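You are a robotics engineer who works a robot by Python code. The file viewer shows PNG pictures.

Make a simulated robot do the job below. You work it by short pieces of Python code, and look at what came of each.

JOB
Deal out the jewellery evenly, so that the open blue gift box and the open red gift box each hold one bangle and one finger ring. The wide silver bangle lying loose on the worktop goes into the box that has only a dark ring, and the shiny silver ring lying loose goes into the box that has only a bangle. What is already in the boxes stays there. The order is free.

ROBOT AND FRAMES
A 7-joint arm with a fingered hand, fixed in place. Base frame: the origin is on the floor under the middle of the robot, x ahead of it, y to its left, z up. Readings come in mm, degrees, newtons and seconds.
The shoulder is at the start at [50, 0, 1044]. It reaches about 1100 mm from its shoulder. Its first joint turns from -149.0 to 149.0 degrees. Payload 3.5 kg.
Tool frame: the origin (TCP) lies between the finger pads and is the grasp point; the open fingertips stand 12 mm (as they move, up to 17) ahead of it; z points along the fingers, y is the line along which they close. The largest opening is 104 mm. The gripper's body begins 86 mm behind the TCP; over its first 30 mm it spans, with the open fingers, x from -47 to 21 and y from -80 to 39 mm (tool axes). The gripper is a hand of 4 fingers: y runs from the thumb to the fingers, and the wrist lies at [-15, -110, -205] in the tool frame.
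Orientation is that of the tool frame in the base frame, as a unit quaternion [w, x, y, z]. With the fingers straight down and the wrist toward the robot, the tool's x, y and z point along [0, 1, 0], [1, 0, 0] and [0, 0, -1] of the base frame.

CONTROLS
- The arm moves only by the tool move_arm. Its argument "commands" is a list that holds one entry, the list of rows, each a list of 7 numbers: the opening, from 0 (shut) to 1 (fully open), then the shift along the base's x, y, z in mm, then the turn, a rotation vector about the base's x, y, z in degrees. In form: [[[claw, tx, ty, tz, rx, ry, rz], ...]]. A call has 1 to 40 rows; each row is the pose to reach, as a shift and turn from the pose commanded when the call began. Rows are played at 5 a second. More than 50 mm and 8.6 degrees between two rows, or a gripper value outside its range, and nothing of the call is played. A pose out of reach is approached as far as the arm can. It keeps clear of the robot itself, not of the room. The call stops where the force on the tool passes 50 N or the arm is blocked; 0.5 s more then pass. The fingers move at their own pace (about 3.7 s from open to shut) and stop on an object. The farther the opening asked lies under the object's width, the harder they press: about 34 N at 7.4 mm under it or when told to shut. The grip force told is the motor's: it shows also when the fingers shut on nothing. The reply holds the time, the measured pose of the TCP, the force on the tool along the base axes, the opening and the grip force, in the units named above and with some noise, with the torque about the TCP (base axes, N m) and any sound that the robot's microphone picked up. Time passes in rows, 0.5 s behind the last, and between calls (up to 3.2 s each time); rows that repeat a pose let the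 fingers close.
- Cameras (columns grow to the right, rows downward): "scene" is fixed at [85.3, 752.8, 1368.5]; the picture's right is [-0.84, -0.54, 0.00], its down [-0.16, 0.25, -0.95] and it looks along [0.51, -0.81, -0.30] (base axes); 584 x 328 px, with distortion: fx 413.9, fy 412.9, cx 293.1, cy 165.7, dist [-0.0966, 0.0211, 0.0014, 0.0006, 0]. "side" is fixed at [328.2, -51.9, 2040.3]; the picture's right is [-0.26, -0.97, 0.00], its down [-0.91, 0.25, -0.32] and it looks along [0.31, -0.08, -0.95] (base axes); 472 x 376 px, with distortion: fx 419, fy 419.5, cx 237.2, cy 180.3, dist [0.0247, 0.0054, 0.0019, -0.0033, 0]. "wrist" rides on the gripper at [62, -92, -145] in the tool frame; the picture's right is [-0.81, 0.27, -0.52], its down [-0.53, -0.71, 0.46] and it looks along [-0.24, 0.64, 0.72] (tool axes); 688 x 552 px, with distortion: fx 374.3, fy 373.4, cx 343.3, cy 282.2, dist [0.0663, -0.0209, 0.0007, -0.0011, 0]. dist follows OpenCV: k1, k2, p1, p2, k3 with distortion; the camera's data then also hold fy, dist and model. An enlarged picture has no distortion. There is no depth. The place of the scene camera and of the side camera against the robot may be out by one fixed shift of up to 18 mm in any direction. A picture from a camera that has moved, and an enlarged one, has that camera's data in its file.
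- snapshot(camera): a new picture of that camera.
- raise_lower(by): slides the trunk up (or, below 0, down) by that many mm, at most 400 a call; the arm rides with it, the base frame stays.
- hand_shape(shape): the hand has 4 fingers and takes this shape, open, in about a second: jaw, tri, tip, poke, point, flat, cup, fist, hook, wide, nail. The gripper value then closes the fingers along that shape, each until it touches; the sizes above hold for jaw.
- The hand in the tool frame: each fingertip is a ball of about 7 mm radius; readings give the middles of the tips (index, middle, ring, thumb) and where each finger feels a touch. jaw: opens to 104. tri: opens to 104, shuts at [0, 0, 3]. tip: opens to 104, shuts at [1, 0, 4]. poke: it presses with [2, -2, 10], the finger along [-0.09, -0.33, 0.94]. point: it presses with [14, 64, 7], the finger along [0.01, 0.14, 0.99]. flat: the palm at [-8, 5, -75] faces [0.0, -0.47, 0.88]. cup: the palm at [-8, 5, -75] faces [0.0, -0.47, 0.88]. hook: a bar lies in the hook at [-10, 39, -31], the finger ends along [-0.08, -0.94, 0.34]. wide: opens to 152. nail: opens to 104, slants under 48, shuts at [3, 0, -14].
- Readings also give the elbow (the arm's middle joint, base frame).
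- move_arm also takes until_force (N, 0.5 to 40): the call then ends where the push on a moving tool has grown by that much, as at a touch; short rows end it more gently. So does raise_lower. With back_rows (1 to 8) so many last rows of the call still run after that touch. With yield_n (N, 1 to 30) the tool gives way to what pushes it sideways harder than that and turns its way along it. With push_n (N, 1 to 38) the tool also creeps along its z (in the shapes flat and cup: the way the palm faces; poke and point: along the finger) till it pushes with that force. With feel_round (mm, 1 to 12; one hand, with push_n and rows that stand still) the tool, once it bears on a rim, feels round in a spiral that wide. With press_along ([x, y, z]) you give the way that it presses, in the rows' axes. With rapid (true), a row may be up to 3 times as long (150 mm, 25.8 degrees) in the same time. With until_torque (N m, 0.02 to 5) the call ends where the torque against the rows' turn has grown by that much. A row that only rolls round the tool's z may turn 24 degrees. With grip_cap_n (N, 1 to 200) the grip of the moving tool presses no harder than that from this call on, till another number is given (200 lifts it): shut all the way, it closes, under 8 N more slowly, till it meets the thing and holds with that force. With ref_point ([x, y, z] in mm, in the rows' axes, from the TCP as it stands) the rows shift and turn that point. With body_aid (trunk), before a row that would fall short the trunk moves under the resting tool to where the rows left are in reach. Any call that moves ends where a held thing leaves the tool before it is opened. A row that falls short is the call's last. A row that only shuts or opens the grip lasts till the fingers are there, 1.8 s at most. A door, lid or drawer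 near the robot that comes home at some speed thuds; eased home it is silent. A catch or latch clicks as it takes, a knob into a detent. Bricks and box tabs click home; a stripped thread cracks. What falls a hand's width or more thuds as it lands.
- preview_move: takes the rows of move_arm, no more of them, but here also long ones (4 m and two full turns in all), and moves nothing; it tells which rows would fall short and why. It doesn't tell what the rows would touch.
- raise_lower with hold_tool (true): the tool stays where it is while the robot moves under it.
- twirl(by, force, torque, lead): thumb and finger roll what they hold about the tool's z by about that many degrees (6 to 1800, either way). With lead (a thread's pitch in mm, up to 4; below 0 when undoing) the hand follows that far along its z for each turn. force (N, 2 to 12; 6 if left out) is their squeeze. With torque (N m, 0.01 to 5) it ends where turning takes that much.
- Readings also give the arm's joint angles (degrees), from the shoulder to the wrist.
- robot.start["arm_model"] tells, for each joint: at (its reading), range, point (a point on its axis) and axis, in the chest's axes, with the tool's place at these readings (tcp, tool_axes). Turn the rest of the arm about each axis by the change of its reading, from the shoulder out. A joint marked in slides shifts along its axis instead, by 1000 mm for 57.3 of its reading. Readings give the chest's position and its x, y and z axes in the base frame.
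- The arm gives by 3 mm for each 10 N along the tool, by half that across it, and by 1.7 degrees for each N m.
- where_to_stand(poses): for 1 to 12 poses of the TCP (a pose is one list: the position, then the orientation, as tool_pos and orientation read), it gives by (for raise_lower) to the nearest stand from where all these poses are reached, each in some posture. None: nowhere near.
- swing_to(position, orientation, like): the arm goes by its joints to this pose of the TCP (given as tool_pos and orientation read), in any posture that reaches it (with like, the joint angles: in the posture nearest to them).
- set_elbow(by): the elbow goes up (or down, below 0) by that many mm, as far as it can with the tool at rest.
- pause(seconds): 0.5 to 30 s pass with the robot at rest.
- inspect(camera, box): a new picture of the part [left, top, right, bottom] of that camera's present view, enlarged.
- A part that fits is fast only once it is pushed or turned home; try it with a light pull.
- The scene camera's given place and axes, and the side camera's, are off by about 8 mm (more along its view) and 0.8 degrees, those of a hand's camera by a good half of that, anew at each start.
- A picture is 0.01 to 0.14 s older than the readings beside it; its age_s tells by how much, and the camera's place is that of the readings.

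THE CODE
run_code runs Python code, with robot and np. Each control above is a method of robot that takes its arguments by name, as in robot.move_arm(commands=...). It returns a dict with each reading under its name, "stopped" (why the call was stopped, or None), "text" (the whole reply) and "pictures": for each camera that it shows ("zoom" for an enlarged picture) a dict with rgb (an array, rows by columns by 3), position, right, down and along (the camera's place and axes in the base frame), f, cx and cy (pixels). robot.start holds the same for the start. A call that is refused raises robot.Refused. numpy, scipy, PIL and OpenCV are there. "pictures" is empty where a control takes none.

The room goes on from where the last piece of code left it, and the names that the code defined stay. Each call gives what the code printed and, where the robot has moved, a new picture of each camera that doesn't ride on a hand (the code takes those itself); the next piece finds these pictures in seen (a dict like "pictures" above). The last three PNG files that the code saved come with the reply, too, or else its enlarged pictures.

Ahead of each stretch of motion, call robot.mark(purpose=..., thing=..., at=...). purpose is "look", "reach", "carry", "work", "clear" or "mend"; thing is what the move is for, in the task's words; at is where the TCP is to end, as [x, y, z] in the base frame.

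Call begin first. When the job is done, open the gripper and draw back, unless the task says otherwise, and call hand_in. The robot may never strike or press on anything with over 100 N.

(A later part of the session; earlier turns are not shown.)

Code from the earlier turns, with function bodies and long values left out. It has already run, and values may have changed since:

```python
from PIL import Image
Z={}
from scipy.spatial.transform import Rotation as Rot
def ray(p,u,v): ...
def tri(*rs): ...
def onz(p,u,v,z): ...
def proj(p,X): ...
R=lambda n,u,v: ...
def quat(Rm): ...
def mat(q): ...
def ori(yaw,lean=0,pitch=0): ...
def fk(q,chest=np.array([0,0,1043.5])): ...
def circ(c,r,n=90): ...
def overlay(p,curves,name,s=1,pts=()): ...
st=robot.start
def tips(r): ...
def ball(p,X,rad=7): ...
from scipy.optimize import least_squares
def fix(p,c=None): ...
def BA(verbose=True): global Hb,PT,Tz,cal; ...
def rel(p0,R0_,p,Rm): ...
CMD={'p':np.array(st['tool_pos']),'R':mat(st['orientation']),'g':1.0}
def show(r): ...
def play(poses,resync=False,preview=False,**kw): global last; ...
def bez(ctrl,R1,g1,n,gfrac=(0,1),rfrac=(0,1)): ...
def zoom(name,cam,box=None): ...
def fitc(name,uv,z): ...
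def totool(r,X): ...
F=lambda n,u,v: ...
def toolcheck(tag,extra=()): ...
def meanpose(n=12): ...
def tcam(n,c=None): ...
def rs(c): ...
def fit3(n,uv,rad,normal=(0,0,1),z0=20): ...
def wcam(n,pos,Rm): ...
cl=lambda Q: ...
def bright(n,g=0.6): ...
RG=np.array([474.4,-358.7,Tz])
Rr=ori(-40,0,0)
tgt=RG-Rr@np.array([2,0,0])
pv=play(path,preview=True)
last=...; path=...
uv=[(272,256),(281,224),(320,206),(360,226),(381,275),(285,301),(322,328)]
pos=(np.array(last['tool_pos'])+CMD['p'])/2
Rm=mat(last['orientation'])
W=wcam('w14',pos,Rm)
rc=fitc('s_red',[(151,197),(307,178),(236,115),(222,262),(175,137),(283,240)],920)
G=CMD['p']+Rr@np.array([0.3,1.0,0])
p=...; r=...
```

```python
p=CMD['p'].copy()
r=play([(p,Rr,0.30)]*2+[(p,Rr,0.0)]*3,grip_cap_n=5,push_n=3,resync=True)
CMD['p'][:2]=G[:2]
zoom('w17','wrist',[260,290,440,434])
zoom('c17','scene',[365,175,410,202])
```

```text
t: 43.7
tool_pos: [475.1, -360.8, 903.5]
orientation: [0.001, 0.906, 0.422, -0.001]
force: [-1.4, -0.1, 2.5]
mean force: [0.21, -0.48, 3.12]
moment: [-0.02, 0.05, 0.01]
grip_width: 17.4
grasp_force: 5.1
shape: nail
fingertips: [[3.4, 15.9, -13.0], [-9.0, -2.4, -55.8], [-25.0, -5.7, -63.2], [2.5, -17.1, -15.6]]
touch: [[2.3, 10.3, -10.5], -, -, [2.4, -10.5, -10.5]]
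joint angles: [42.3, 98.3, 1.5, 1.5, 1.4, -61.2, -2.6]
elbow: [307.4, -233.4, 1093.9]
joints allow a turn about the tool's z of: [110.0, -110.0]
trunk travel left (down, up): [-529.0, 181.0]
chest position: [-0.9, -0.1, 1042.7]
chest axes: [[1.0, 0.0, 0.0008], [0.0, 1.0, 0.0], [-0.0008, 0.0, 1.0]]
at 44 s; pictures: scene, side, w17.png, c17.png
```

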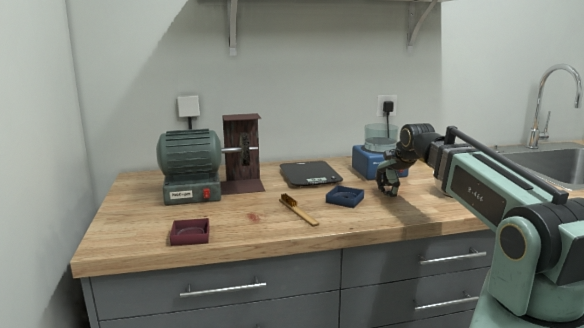

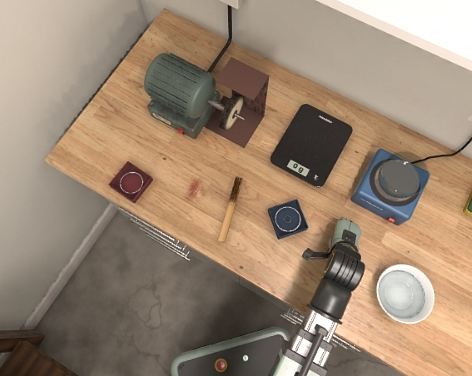

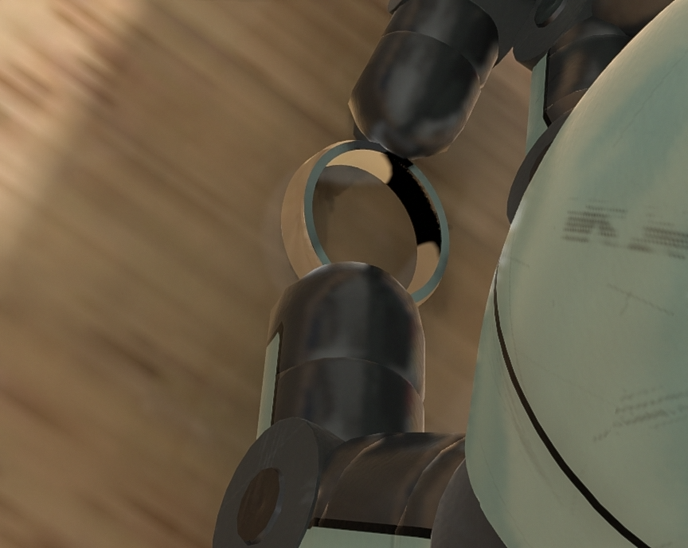

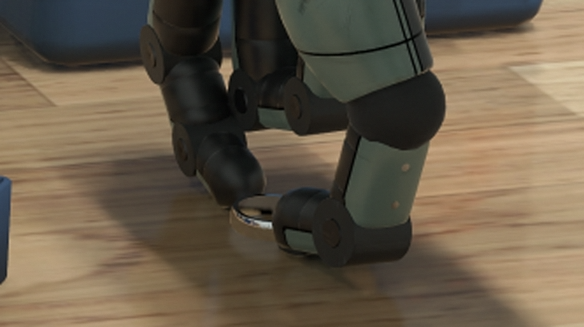

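```python
robot.mark(purpose='carry',thing='shiny silver ring',at=[775,140,910])
p=CMD['p'].copy()
r=play([(p+[0,0,dz],Rr,0.0) for dz in (4,12,20,28,36)])
zoom('w18','wrist',[260,290,440,434])
zoom('c18','scene',[360,165,415,200])
```

```text
t: 45.3
tool_pos: [475.0, -360.8, 938.9]
orientation: [0.001, 0.906, 0.422, -0.001]
force: [0.3, 0.9, 0.1]
moment: [0.0, 0.02, 0.0]
grip_width: 16.6
grasp_force: 5.2
shape: nail
fingertips: [[3.7, 14.5, -14.1], [-9.3, -3.0, -56.8], [-24.9, -4.8, -64.6], [2.5, -17.1, -15.6]]
touch: [[2.1, 10.0, -8.9], -, -, [2.5, -12.2, -8.9]]
joint angles: [42.3, 102.6, 1.7, 1.7, 1.3, -65.4, -2.5]
elbow: [307.6, -234.6, 1123.5]
joints allow a turn about the tool's z of: [110.0, -60.0]
trunk travel left (down, up): [-529.0, 181.0]
chest position: [-0.6, -0.2, 1042.7]
chest axes: [[1.0, 0.0, 0.0006], [0.0, 1.0, 0.0001], [-0.0006, -0.0001, 1.0]]
at 45 s; pictures: scene, side, w18.png, c18.png
```

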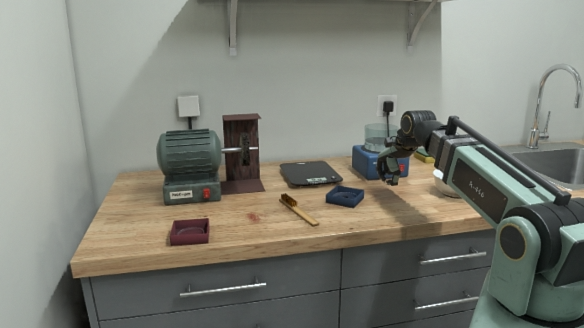

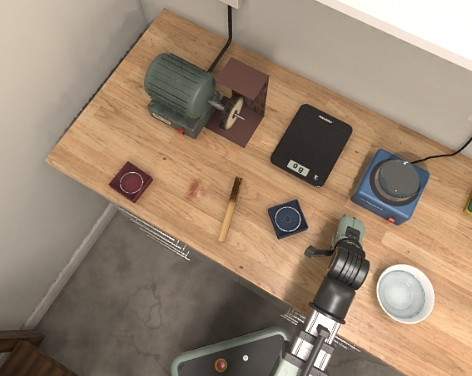

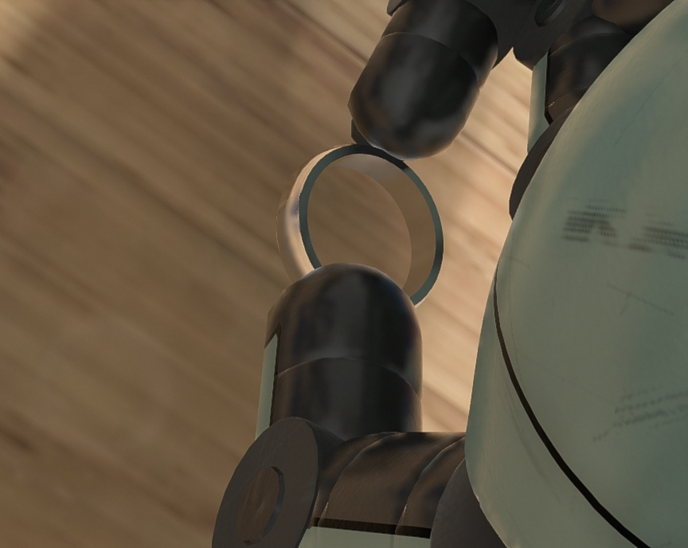

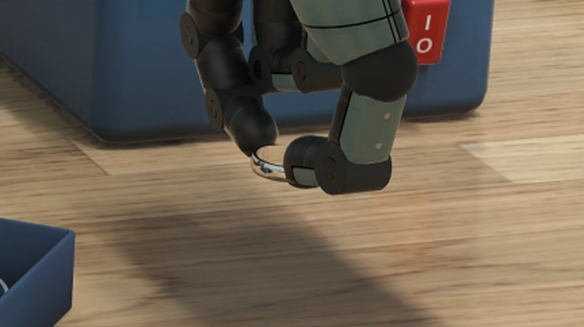

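```python
pos=(np.array(last['tool_pos'])+CMD['p'])/2;Rm=mat(last['orientation'])
zoom('w18b','wrist',[310,210,460,330]);bright('w18b')
X,e=tri(ray(wcam('w18',pos,Rm),260,503),F('c18',329,166));print('IP',((X-pos)@Rm).round(1),e)
for nm,uv in [('DIP',(212,106)),('PIP',(190,31))]:
    o,d=F('c18',*uv);o=(o-pos)@Rm;d=d@Rm
    for xx in (10,12,14): print(nm,(o+d*(xx-o[0])/d[0]).round(1))
innerR=np.array([onz(fix(Z['s_red2']),u,v,935.8) for u,v in [(63,213),(208,38),(385,156),(243,337)]]);print(innerR.round(1),innerR.mean(0),np.linalg.norm(innerR-np.roll(innerR,1,0),axis=1))
d=innerR[1]-innerR[3];print(np.degrees(np.arctan2(d[1],d[0])))
```

```text
IP [  8.6 -39.2 -19.7] [0.1, 0.1]
DIP [ 10.   30.8 -16.4]
DIP [ 12.   27.3 -17.8]
DIP [ 14.   23.8 -19.1]
PIP [ 10.   47.4 -36.7]
PIP [ 12.   43.9 -38. ]
PIP [ 14.   40.4 -39.3]
[[772.9 198.8 935.8]
 [824.9 138.  935.8]
 [764.9  85.4 935.8]
 [712.1 145.7 935.8]] [768.7113863  141.97521862 935.8       ] [80.70639099 79.95030839 79.881189   80.09889967]
-3.874715033717548
at 45 s; pictures: w18b.png
```

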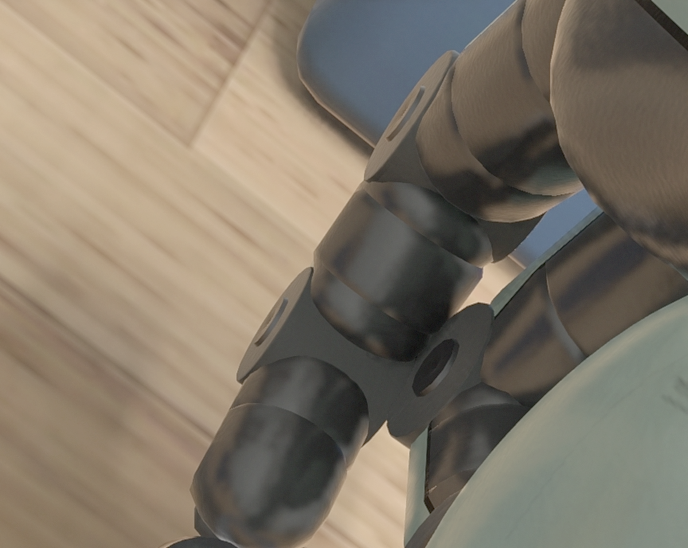

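```python
W=wcam('w18b',pos,Rm);J={}
for nm,a,b in [('DIP',(270,321),(212,106)),('PIP',(404,113),(190,31)),('midPIP',(435,367),(258,66))]:
    X,e=tri(ray(W,*a),F('c18',*b));J[nm]=(X-pos)@Rm;print(nm,J[nm].round(1),e)
ringT=np.array([2.3,-1,-9.3])
def cloud(op):
    out=[];t=np.linspace(0,2*np.pi,24)
    def cyl(c,r,hw):
        for s in(-1,1): out.append(np.stack([c[0]+s*hw+0*t,c[1]+r*np.cos(t),c[2]+r*np.sin(t)],1))
    U=Rot.random(200,random_state=0).apply([0,0,1])
    def cap(a,b,r):
        for f in np.linspace(0,1,8): out.append(a+(b-a)*f+r*U)
    o=np.array([0,op,0.])
    ip=np.array([-.5,-39.2,-19.7])-o;dip=J['DIP']-[8,0,0]+o;pip=J['PIP']-[9,0,0]+.7*o
    cyl(ip,9,10);cyl(dip,7,8);cyl(pip,8,9)
    cap(np.array([2.5,-17,-15.6])-o,ip,7.5);cap(ip,ip+[0,7,-32],8.5);cap(np.array([3.5,15,-13.5])+o,dip,7);cap(dip,pip,7.5)
    out.append(circ(ringT+[0,0,2.8],10.3,24))
    return np.vstack(out)-ringT
for pitch in (0,3,6,9):
    Rx=ori(0,0,pitch);best=None
    for sh in np.arange(-4,12,.5):
        P=cloud(3)@Rx.T;P[:,2]-=P[:,2].min();P[:,0]+=sh;P[:,1]+=0.5
        m=P[:,2]<22.5;wall=(40-(abs(P[m,0])+abs(P[m,1]))/2**.5).min()
        rr=np.hypot(P[:,0],P[:,1]);hb=P[(rr>28)&(rr<34),2].min()
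        if best is None or wall>best[0]: best=(round(wall,1),sh,round(hb,1))
    print(pitch,best,(cloud(0)@Rx.T)[:,2].min().round(1))
```

```text
DIP [  8.8  33.6 -15.4] [0.3, 0.3]
PIP [ 10.7  47.6 -37.1] [0.8, 0.8]
midPIP [ -4.   27.8 -29.4] [0.1, 0.1]
0 (np.float64(-2.4), np.float64(2.5), np.float64(0.9)) -2.8
3 (np.float64(-4.8), np.float64(-1.5), np.float64(0.7)) -3.6
6 (np.float64(-5.5), np.float64(-3.0), np.float64(0.0)) -4.9
9 (np.float64(-6.4), np.float64(-4.0), np.float64(0.1)) -6.8
at 45 s; pictures: none, as the robot has not moved
```

```python
def cloud2(op):
    t=np.linspace(0,2*np.pi,24);out=[cloud(op)]
    for c in ([-13,28+op,-29.4],[-30,26+op,-35]):
        for s in(-1,0,1): out.append(np.stack([c[0]+s*9+0*t,c[1]+8*np.cos(t),c[2]+8*np.sin(t)],1)-ringT)
    return np.vstack(out)
CL=np.vstack([cloud2(0),cloud2(3.5)])
for pitch in (-12,-9,-6,-3,0):
    Q=CL@ori(0,0,pitch).T
    for hc in (8,9,10,11,12):
        best=None
        for sh in np.arange(-4,10,1.):
          for sy in (-1,0,1,2,3,4):
            P=Q+[sh,sy,hc]
            m=P[:,2]<22.5;wall=(40-(abs(P[m,0])+abs(P[m,1]))/2**.5).min()
            rr=np.hypot(P[:,0],P[:,1]);hb=P[(rr>28)&(rr<34),2].min()-5.2
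            if best is None or wall>best[0]: best=(round(float(wall),1),float(sh),sy,round(float(hb),1))
        print(pitch,hc,best)
```

```text
-12 8 (-0.6, 5.0, 3, -3.3)
-12 9 (-0.6, 5.0, 3, -2.3)
-12 10 (-0.3, 6.0, 2, -1.9)
-12 11 (-0.1, 6.0, 2, -0.9)
-12 12 (-0.1, 6.0, 2, 0.1)
-9 8 (-0.7, 5.0, 2, -1.3)
-9 9 (-0.7, 5.0, 2, -0.3)
-9 10 (-0.7, 5.0, 2, 0.7)
-9 11 (-0.7, 5.0, 2, 1.7)
-9 12 (-0.7, 5.0, 2, 2.7)
-6 8 (-0.8, 5.0, 2, 0.6)
-6 9 (-0.8, 5.0, 2, 1.6)
-6 10 (-0.8, 5.0, 2, 2.6)
-6 11 (-0.8, 5.0, 2, 3.6)
-6 12 (-0.7, 5.0, 2, 4.6)
-3 8 (-1.3, 3.0, 3, 1.9)
-3 9 (-1.0, 4.0, 2, 2.9)
-3 10 (-1.0, 4.0, 2, 3.9)
-3 11 (-1.0, 4.0, 2, 4.9)
-3 12 (-1.0, 4.0, 2, 5.9)
0 8 (-2.6, 1.0, 3, 0.9)
0 9 (-2.1, 2.0, 3, 1.9)
0 10 (-1.3, 3.0, 3, 2.6)
0 11 (-0.7, 4.0, 2, 3.6)
0 12 (-0.7, 4.0, 2, 4.6)
at 45 s; pictures: none, as the robot has not moved
```

```python
RB=np.array([768.7,142.1,913.3])
Rq=ori(-3.9,0,-4)
Rz=Rot.from_euler('z',-3.9,degrees=True).as_matrix()
END=RB+Rz@np.array([4.3,2,8.5])-Rq@ringT
print(END)
robot.mark(purpose='carry',thing='shiny silver ring',at=[float(a) for a in END])
path=bez([[495,-328,1000],[625,-110,975],[END[0]-8,END[1]-14,1010],[END[0],END[1],942]],Rq,0.0,22,rfrac=(0.1,0.9))
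print([tuple(int(a) for a in p) for p,_,_ in path])
pv=play(path+[(END,Rq,0)],preview=True)
if 'every row' in pv['text']:
    play(path)
    zoom('w19','wrist',[190,260,530,538])
    zoom('c19','scene',[150,195,230,252])
    pos=(np.array(last['tool_pos'])+CMD['p'])/2;Rm=mat(last['orientation'])
    Wf=wcam('w19',pos,Rm);Wf['rgb']=(255*(Wf['rgb']/255.)**0.55).astype(np.uint8)
    overlay(Wf,[(cl(innerR),'lime'),(circ([768.8,142,918.5],32),'yellow')],'w19.png',2)
    print(CMD['p'])
```

```text
[774.6121247  141.39625544 912.59241081]
[(475, -358, 942), (479, -352, 949), (486, -340, 957), (497, -322, 964), (511, -299, 970), (527, -273, 975), (544, -244, 978), (563, -212, 981), (583, -178, 983), (604, -143, 984), (625, -108, 985), (646, -73, 986), (667, -38, 985), (687, -4, 984), (706, 27, 983), (724, 56, 980), (740, 83, 976), (753, 105, 971), (764, 123, 963), (771, 135, 954), (774, 140, 945), (774, 141, 942)]
23 rows; every row is in reach
fingertips at the last pose, as now bent (base frame): [[789.0, 142.0, 926.0], [768.0, 132.0, 967.0], [764.0, 116.0, 974.0], [757.0, 145.0, 925.0]]
t: 50.2
tool_pos: [775.6, 140.8, 939.0]
orientation: [0.025, 0.731, 0.681, 0.024]
force: [0.4, -0.5, -1.0]
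moment: [0.0, 0.01, 0.0]
grip_width: 16.6
grasp_force: 4.6
shape: nail
fingertips: [[3.7, 14.5, -14.1], [-9.3, -3.0, -56.8], [-24.9, -4.8, -64.6], [2.5, -17.1, -15.6]]
touch: [[1.1, 10.3, -9.5], -, -, [1.6, -12.2, -8.6]]
joint angles: [-12.5, 98.7, 6.4, 6.4, -12.4, -59.5, 19.0]
elbow: [553.9, 112.2, 1124.3]
joints allow a turn about the tool's z of: [100.0, -130.0]
trunk travel left (down, up): [-529.0, 181.0]
chest position: [-0.3, 0.5, 1042.7]
chest axes: [[1.0, 0.0, 0.0002], [0.0, 1.0, -0.0006], [-0.0002, 0.0006, 1.0]]
[774.6121247  141.39625544 942.        ]
at 50 s; pictures: scene, side, c19.png, w19.png
```

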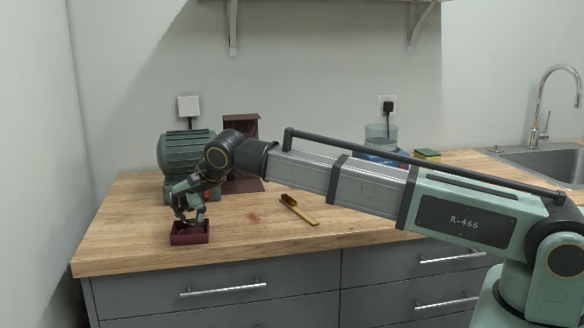

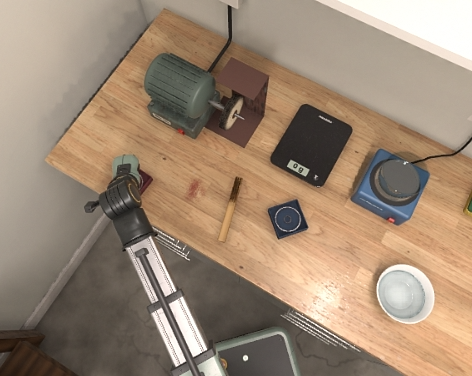

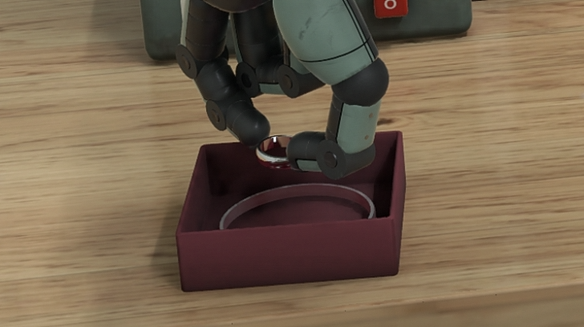

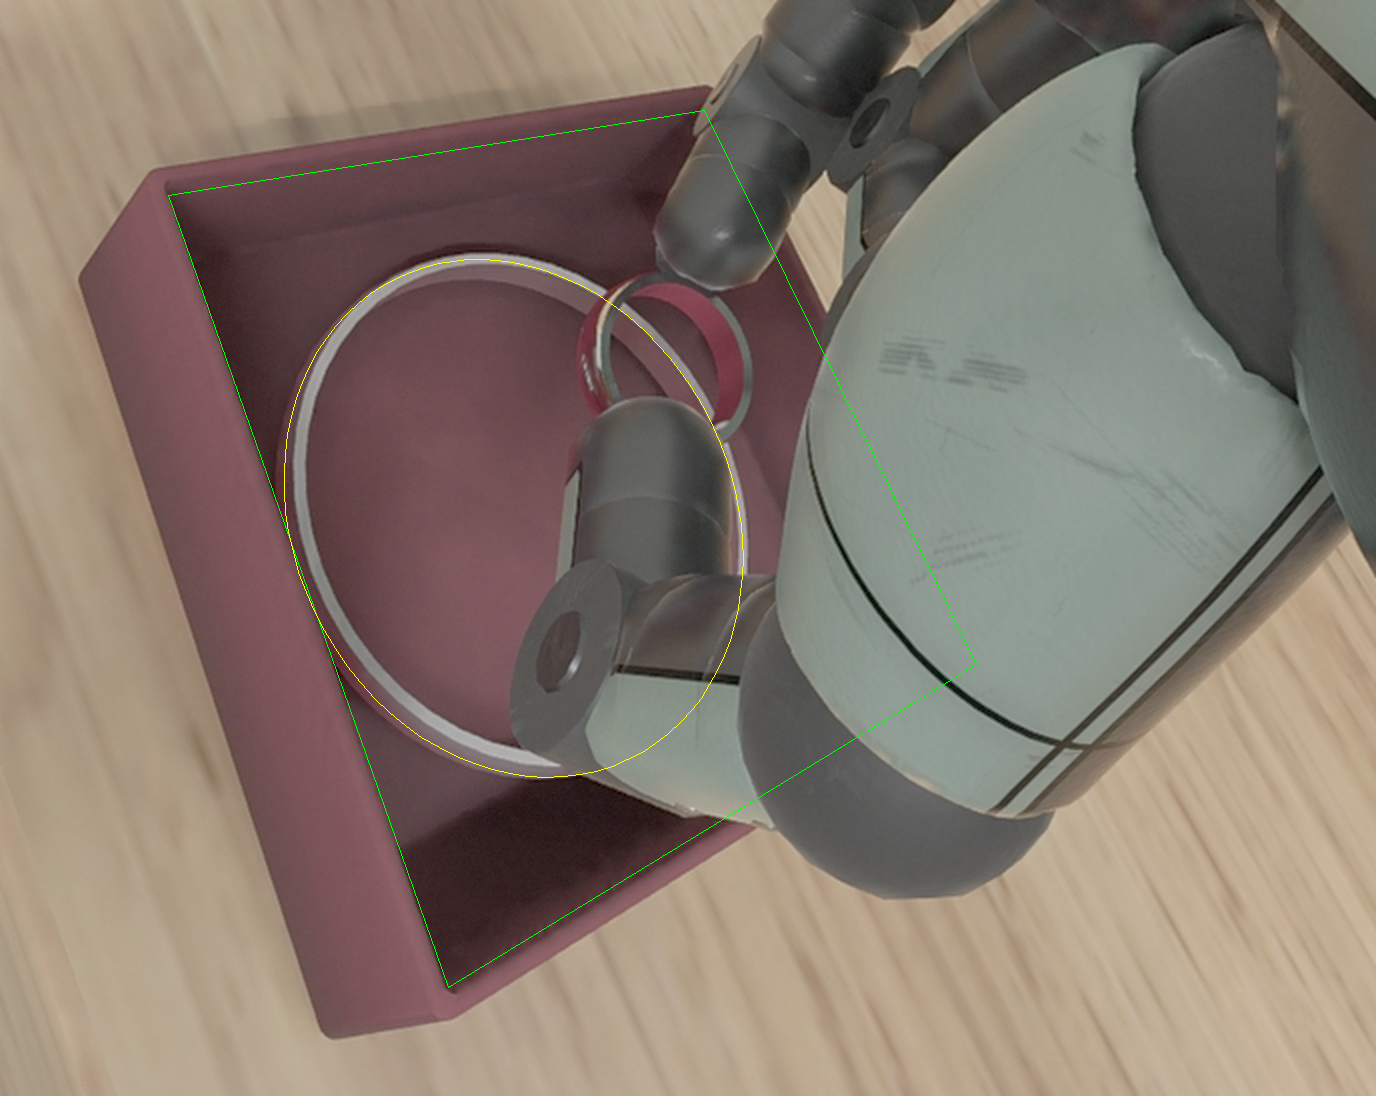

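```python
CMD['p'][2]=939.6
p0=CMD['p'].copy()
r=play([([p0[0],p0[1]+0.3,z],Rq,0.0) for z in (936,931,926,921.5,918,915.5,913.8,913)],until_force=2.0)
CMD['p'][:2]=[p0[0],p0[1]+0.3]
zoom('w20','wrist',[190,230,530,510]);bright('w20')
zoom('c20','scene',[155,203,225,250]);bright('c20')
```

```text
t: 52.1
tool_pos: [775.6, 141.5, 914.2]
orientation: [0.025, 0.731, 0.682, 0.025]
force: [-0.3, 0.5, 0.1]
moment: [-0.01, 0.0, 0.03]
grip_width: 16.6
grasp_force: 5.0
shape: nail
fingertips: [[3.7, 14.5, -14.1], [-9.3, -3.0, -56.8], [-24.9, -4.8, -64.6], [2.5, -17.1, -15.6]]
touch: [[2.1, 9.5, -8.7], -, -, [2.2, -11.8, -8.7]]
joint angles: [-12.6, 96.3, 6.3, 6.3, -12.8, -57.2, 19.8]
elbow: [551.2, 110.1, 1099.9]
joints allow a turn about the tool's z of: [110.0, -140.0]
trunk travel left (down, up): [-529.0, 181.0]
chest position: [-0.2, 0.5, 1042.7]
chest axes: [[1.0, 0.0, 0.0002], [0.0, 1.0, -0.0006], [-0.0002, 0.0006, 1.0]]
at 52 s; pictures: scene, side, w20.png, c20.png
```

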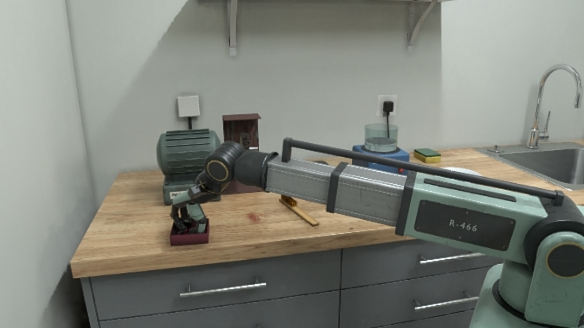

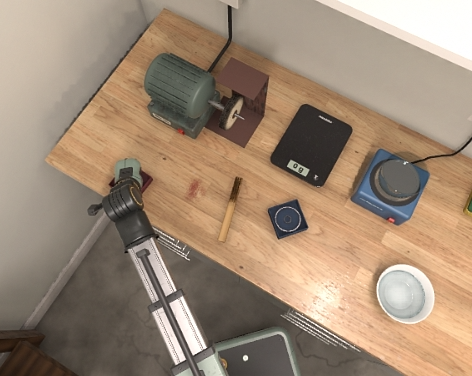

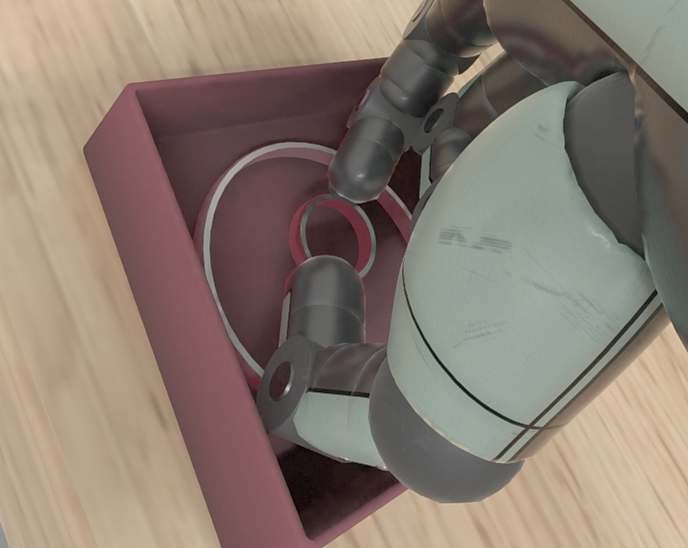

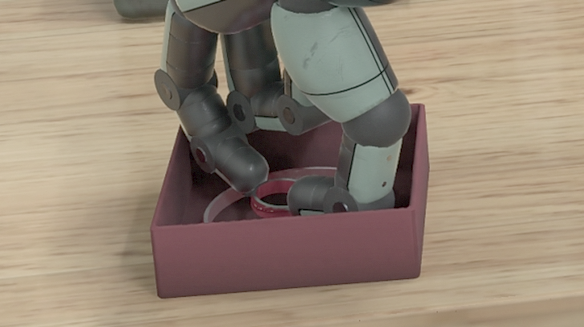

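```python
p0=CMD['p'].copy()
FIN=np.array([640,190,1040.])
robot.mark(purpose='clear',thing='shiny silver ring',at=[float(a) for a in FIN])
p=p0-[0,0,1]
r=play([(p,Rq,0.23)]*3)
zoom('w21','wrist',[190,230,530,510]);bright('w21')
zoom('c21','scene',[155,203,225,250]);bright('c21')
```

```text
t: 53.4
tool_pos: [775.8, 142.5, 912.5]
orientation: [0.025, 0.731, 0.682, 0.025]
force: [0.0, -0.2, 0.4]
mean force: [-0.01, -0.17, -0.16]
moment: [-0.01, 0.02, -0.02]
grip_width: 23.9
grasp_force: 0.0
shape: nail
fingertips: [[2.5, 19.6, -14.8], [-9.1, -3.9, -48.1], [-24.6, -7.6, -56.2], [2.2, -20.3, -15.1]]
joint angles: [-12.6, 96.2, 6.3, 6.3, -12.8, -57.1, 19.8]
elbow: [551.2, 110.1, 1099.9]
joints allow a turn about the tool's z of: [110.0, -140.0]
trunk travel left (down, up): [-529.0, 181.0]
chest position: [-0.3, 0.5, 1042.7]
chest axes: [[1.0, 0.0, 0.0002], [0.0, 1.0, -0.0006], [-0.0002, 0.0006, 1.0]]
at 53 s; pictures: scene, side, w21.png, c21.png
```

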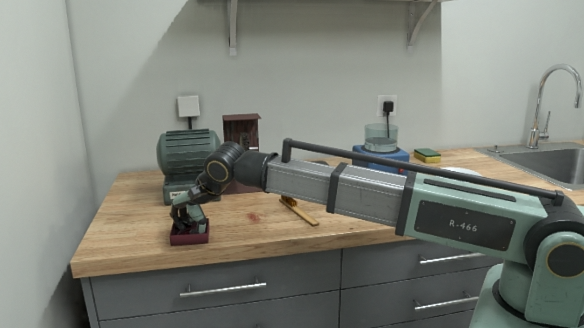

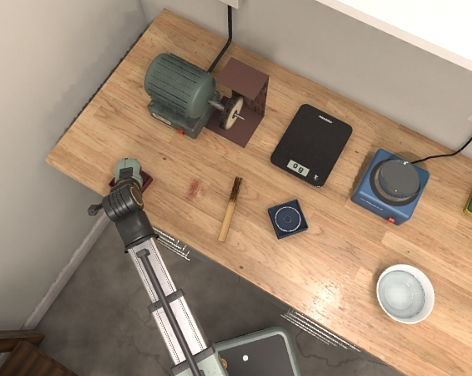

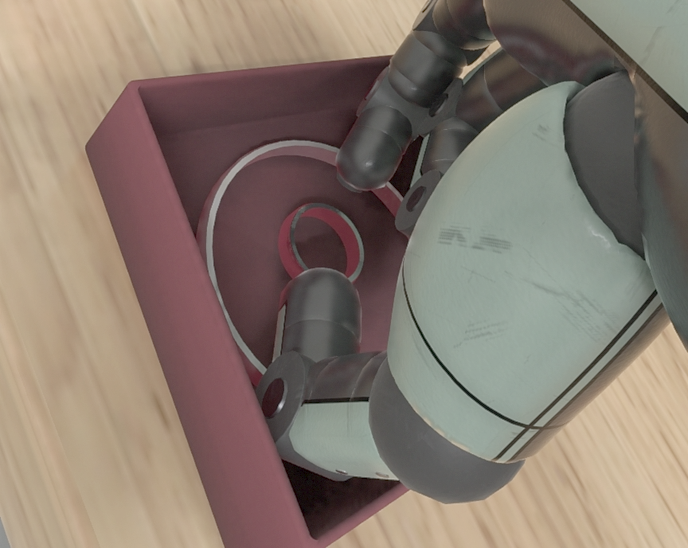

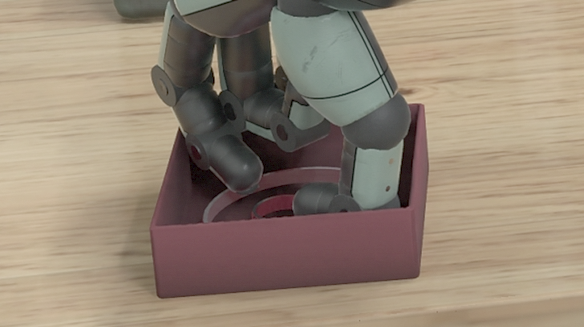

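```python
p0=CMD['p'].copy()
up=[(p0+[0,0,dz],Rq,0.23) for dz in (3,10,20,32)]
A=p0+[0,0,32];Cc=p0+[0,0,115]
t=np.linspace(0,1,400);B=np.outer((1-t)**2,A)+np.outer(2*t*(1-t),Cc)+np.outer(t*t,FIN)
L=np.r_[0,np.cumsum(np.linalg.norm(np.diff(B,axis=0),axis=1))];L/=L[-1]
steps=np.array([14,16,18,20,21,21,21,20,19,17,14,11,7,3.]);s=np.cumsum(steps)/steps.sum()
rest=[(np.array([np.interp(a,L,B[:,j]) for j in range(3)]),Rq,float(np.clip(0.23+0.77*(k)/12,0.23,1))) for k,a in enumerate(s)]
pv=play(up+rest,preview=True)
if 'every row' in pv['text']:
    play(up+rest)
zoom('f_red','side',[100,155,165,210]);zoom('f_blue','side',[260,190,350,260])
a2=st['pictures']['side']['rgb'].astype(int);b2=robot.snapshot(camera='side')['pictures']['side']['rgb'].astype(int)
Image.fromarray(np.clip(abs(a2-b2)*3,0,255).astype(np.uint8)).resize((944,752)).save('diff.png')
```

```text
18 rows; every row is in reach
fingertips at the last pose, as now bent (base frame): [[660.0, 190.0, 1056.0], [633.0, 181.0, 1088.0], [628.0, 165.0, 1096.0], [620.0, 194.0, 1054.0]]
t: 57.7
tool_pos: [641.5, 190.1, 1040.7]
orientation: [0.025, 0.731, 0.682, 0.025]
force: [0.3, -0.3, 0.2]
moment: [0.0, -0.01, -0.03]
grip_width: 90.6
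grasp_force: 0.1
shape: nail
fingertips: [[-0.4, 57.6, 1.4], [-9.1, -4.5, -47.4], [-24.6, -7.6, -56.2], [-0.5, -59.1, 0.7]]
joint angles: [-21.3, 111.2, 3.9, 3.9, -16.9, -73.8, 24.6]
elbow: [427.5, 146.2, 1202.2]
joints allow a turn about the tool's z of: [80.0, -80.0]
trunk travel left (down, up): [-529.0, 181.0]
chest position: [-1.4, 0.6, 1042.8]
chest axes: [[1.0, 0.0, 0.0004], [0.0, 1.0, -0.0007], [-0.0004, 0.0007, 1.0]]
at 58 s; pictures: scene, side, f_red.png, f_blue.png, diff.png
```

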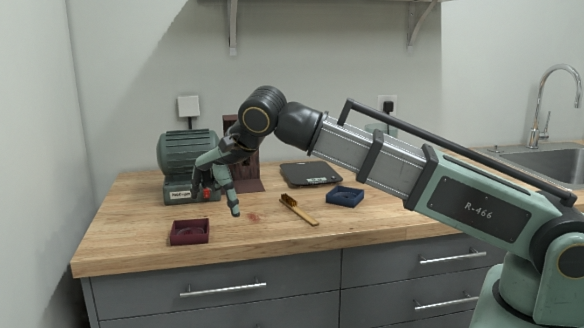

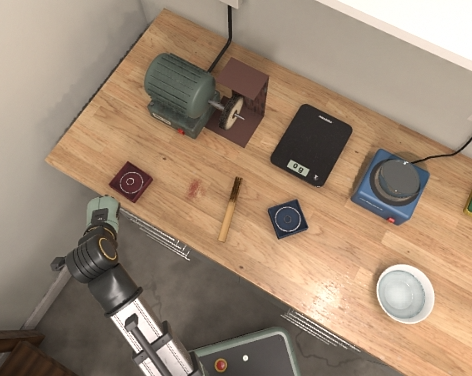

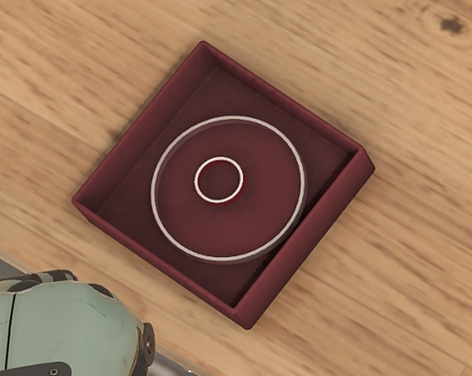

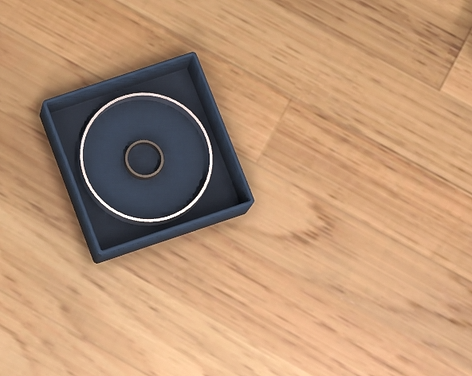

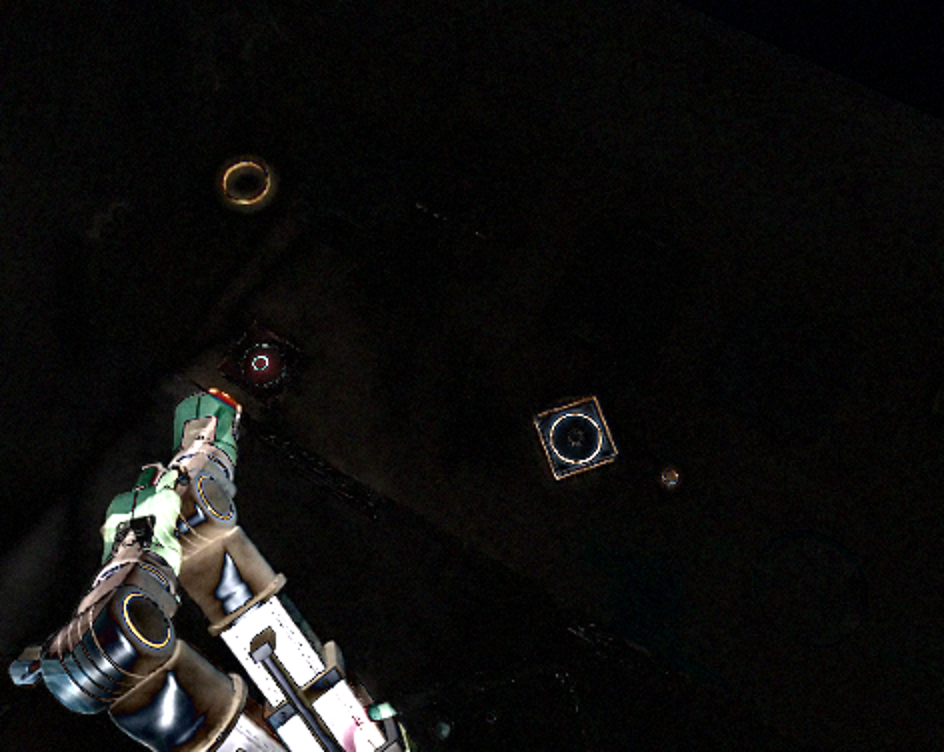

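Request:
hand_in()

```text
Handed in.
```

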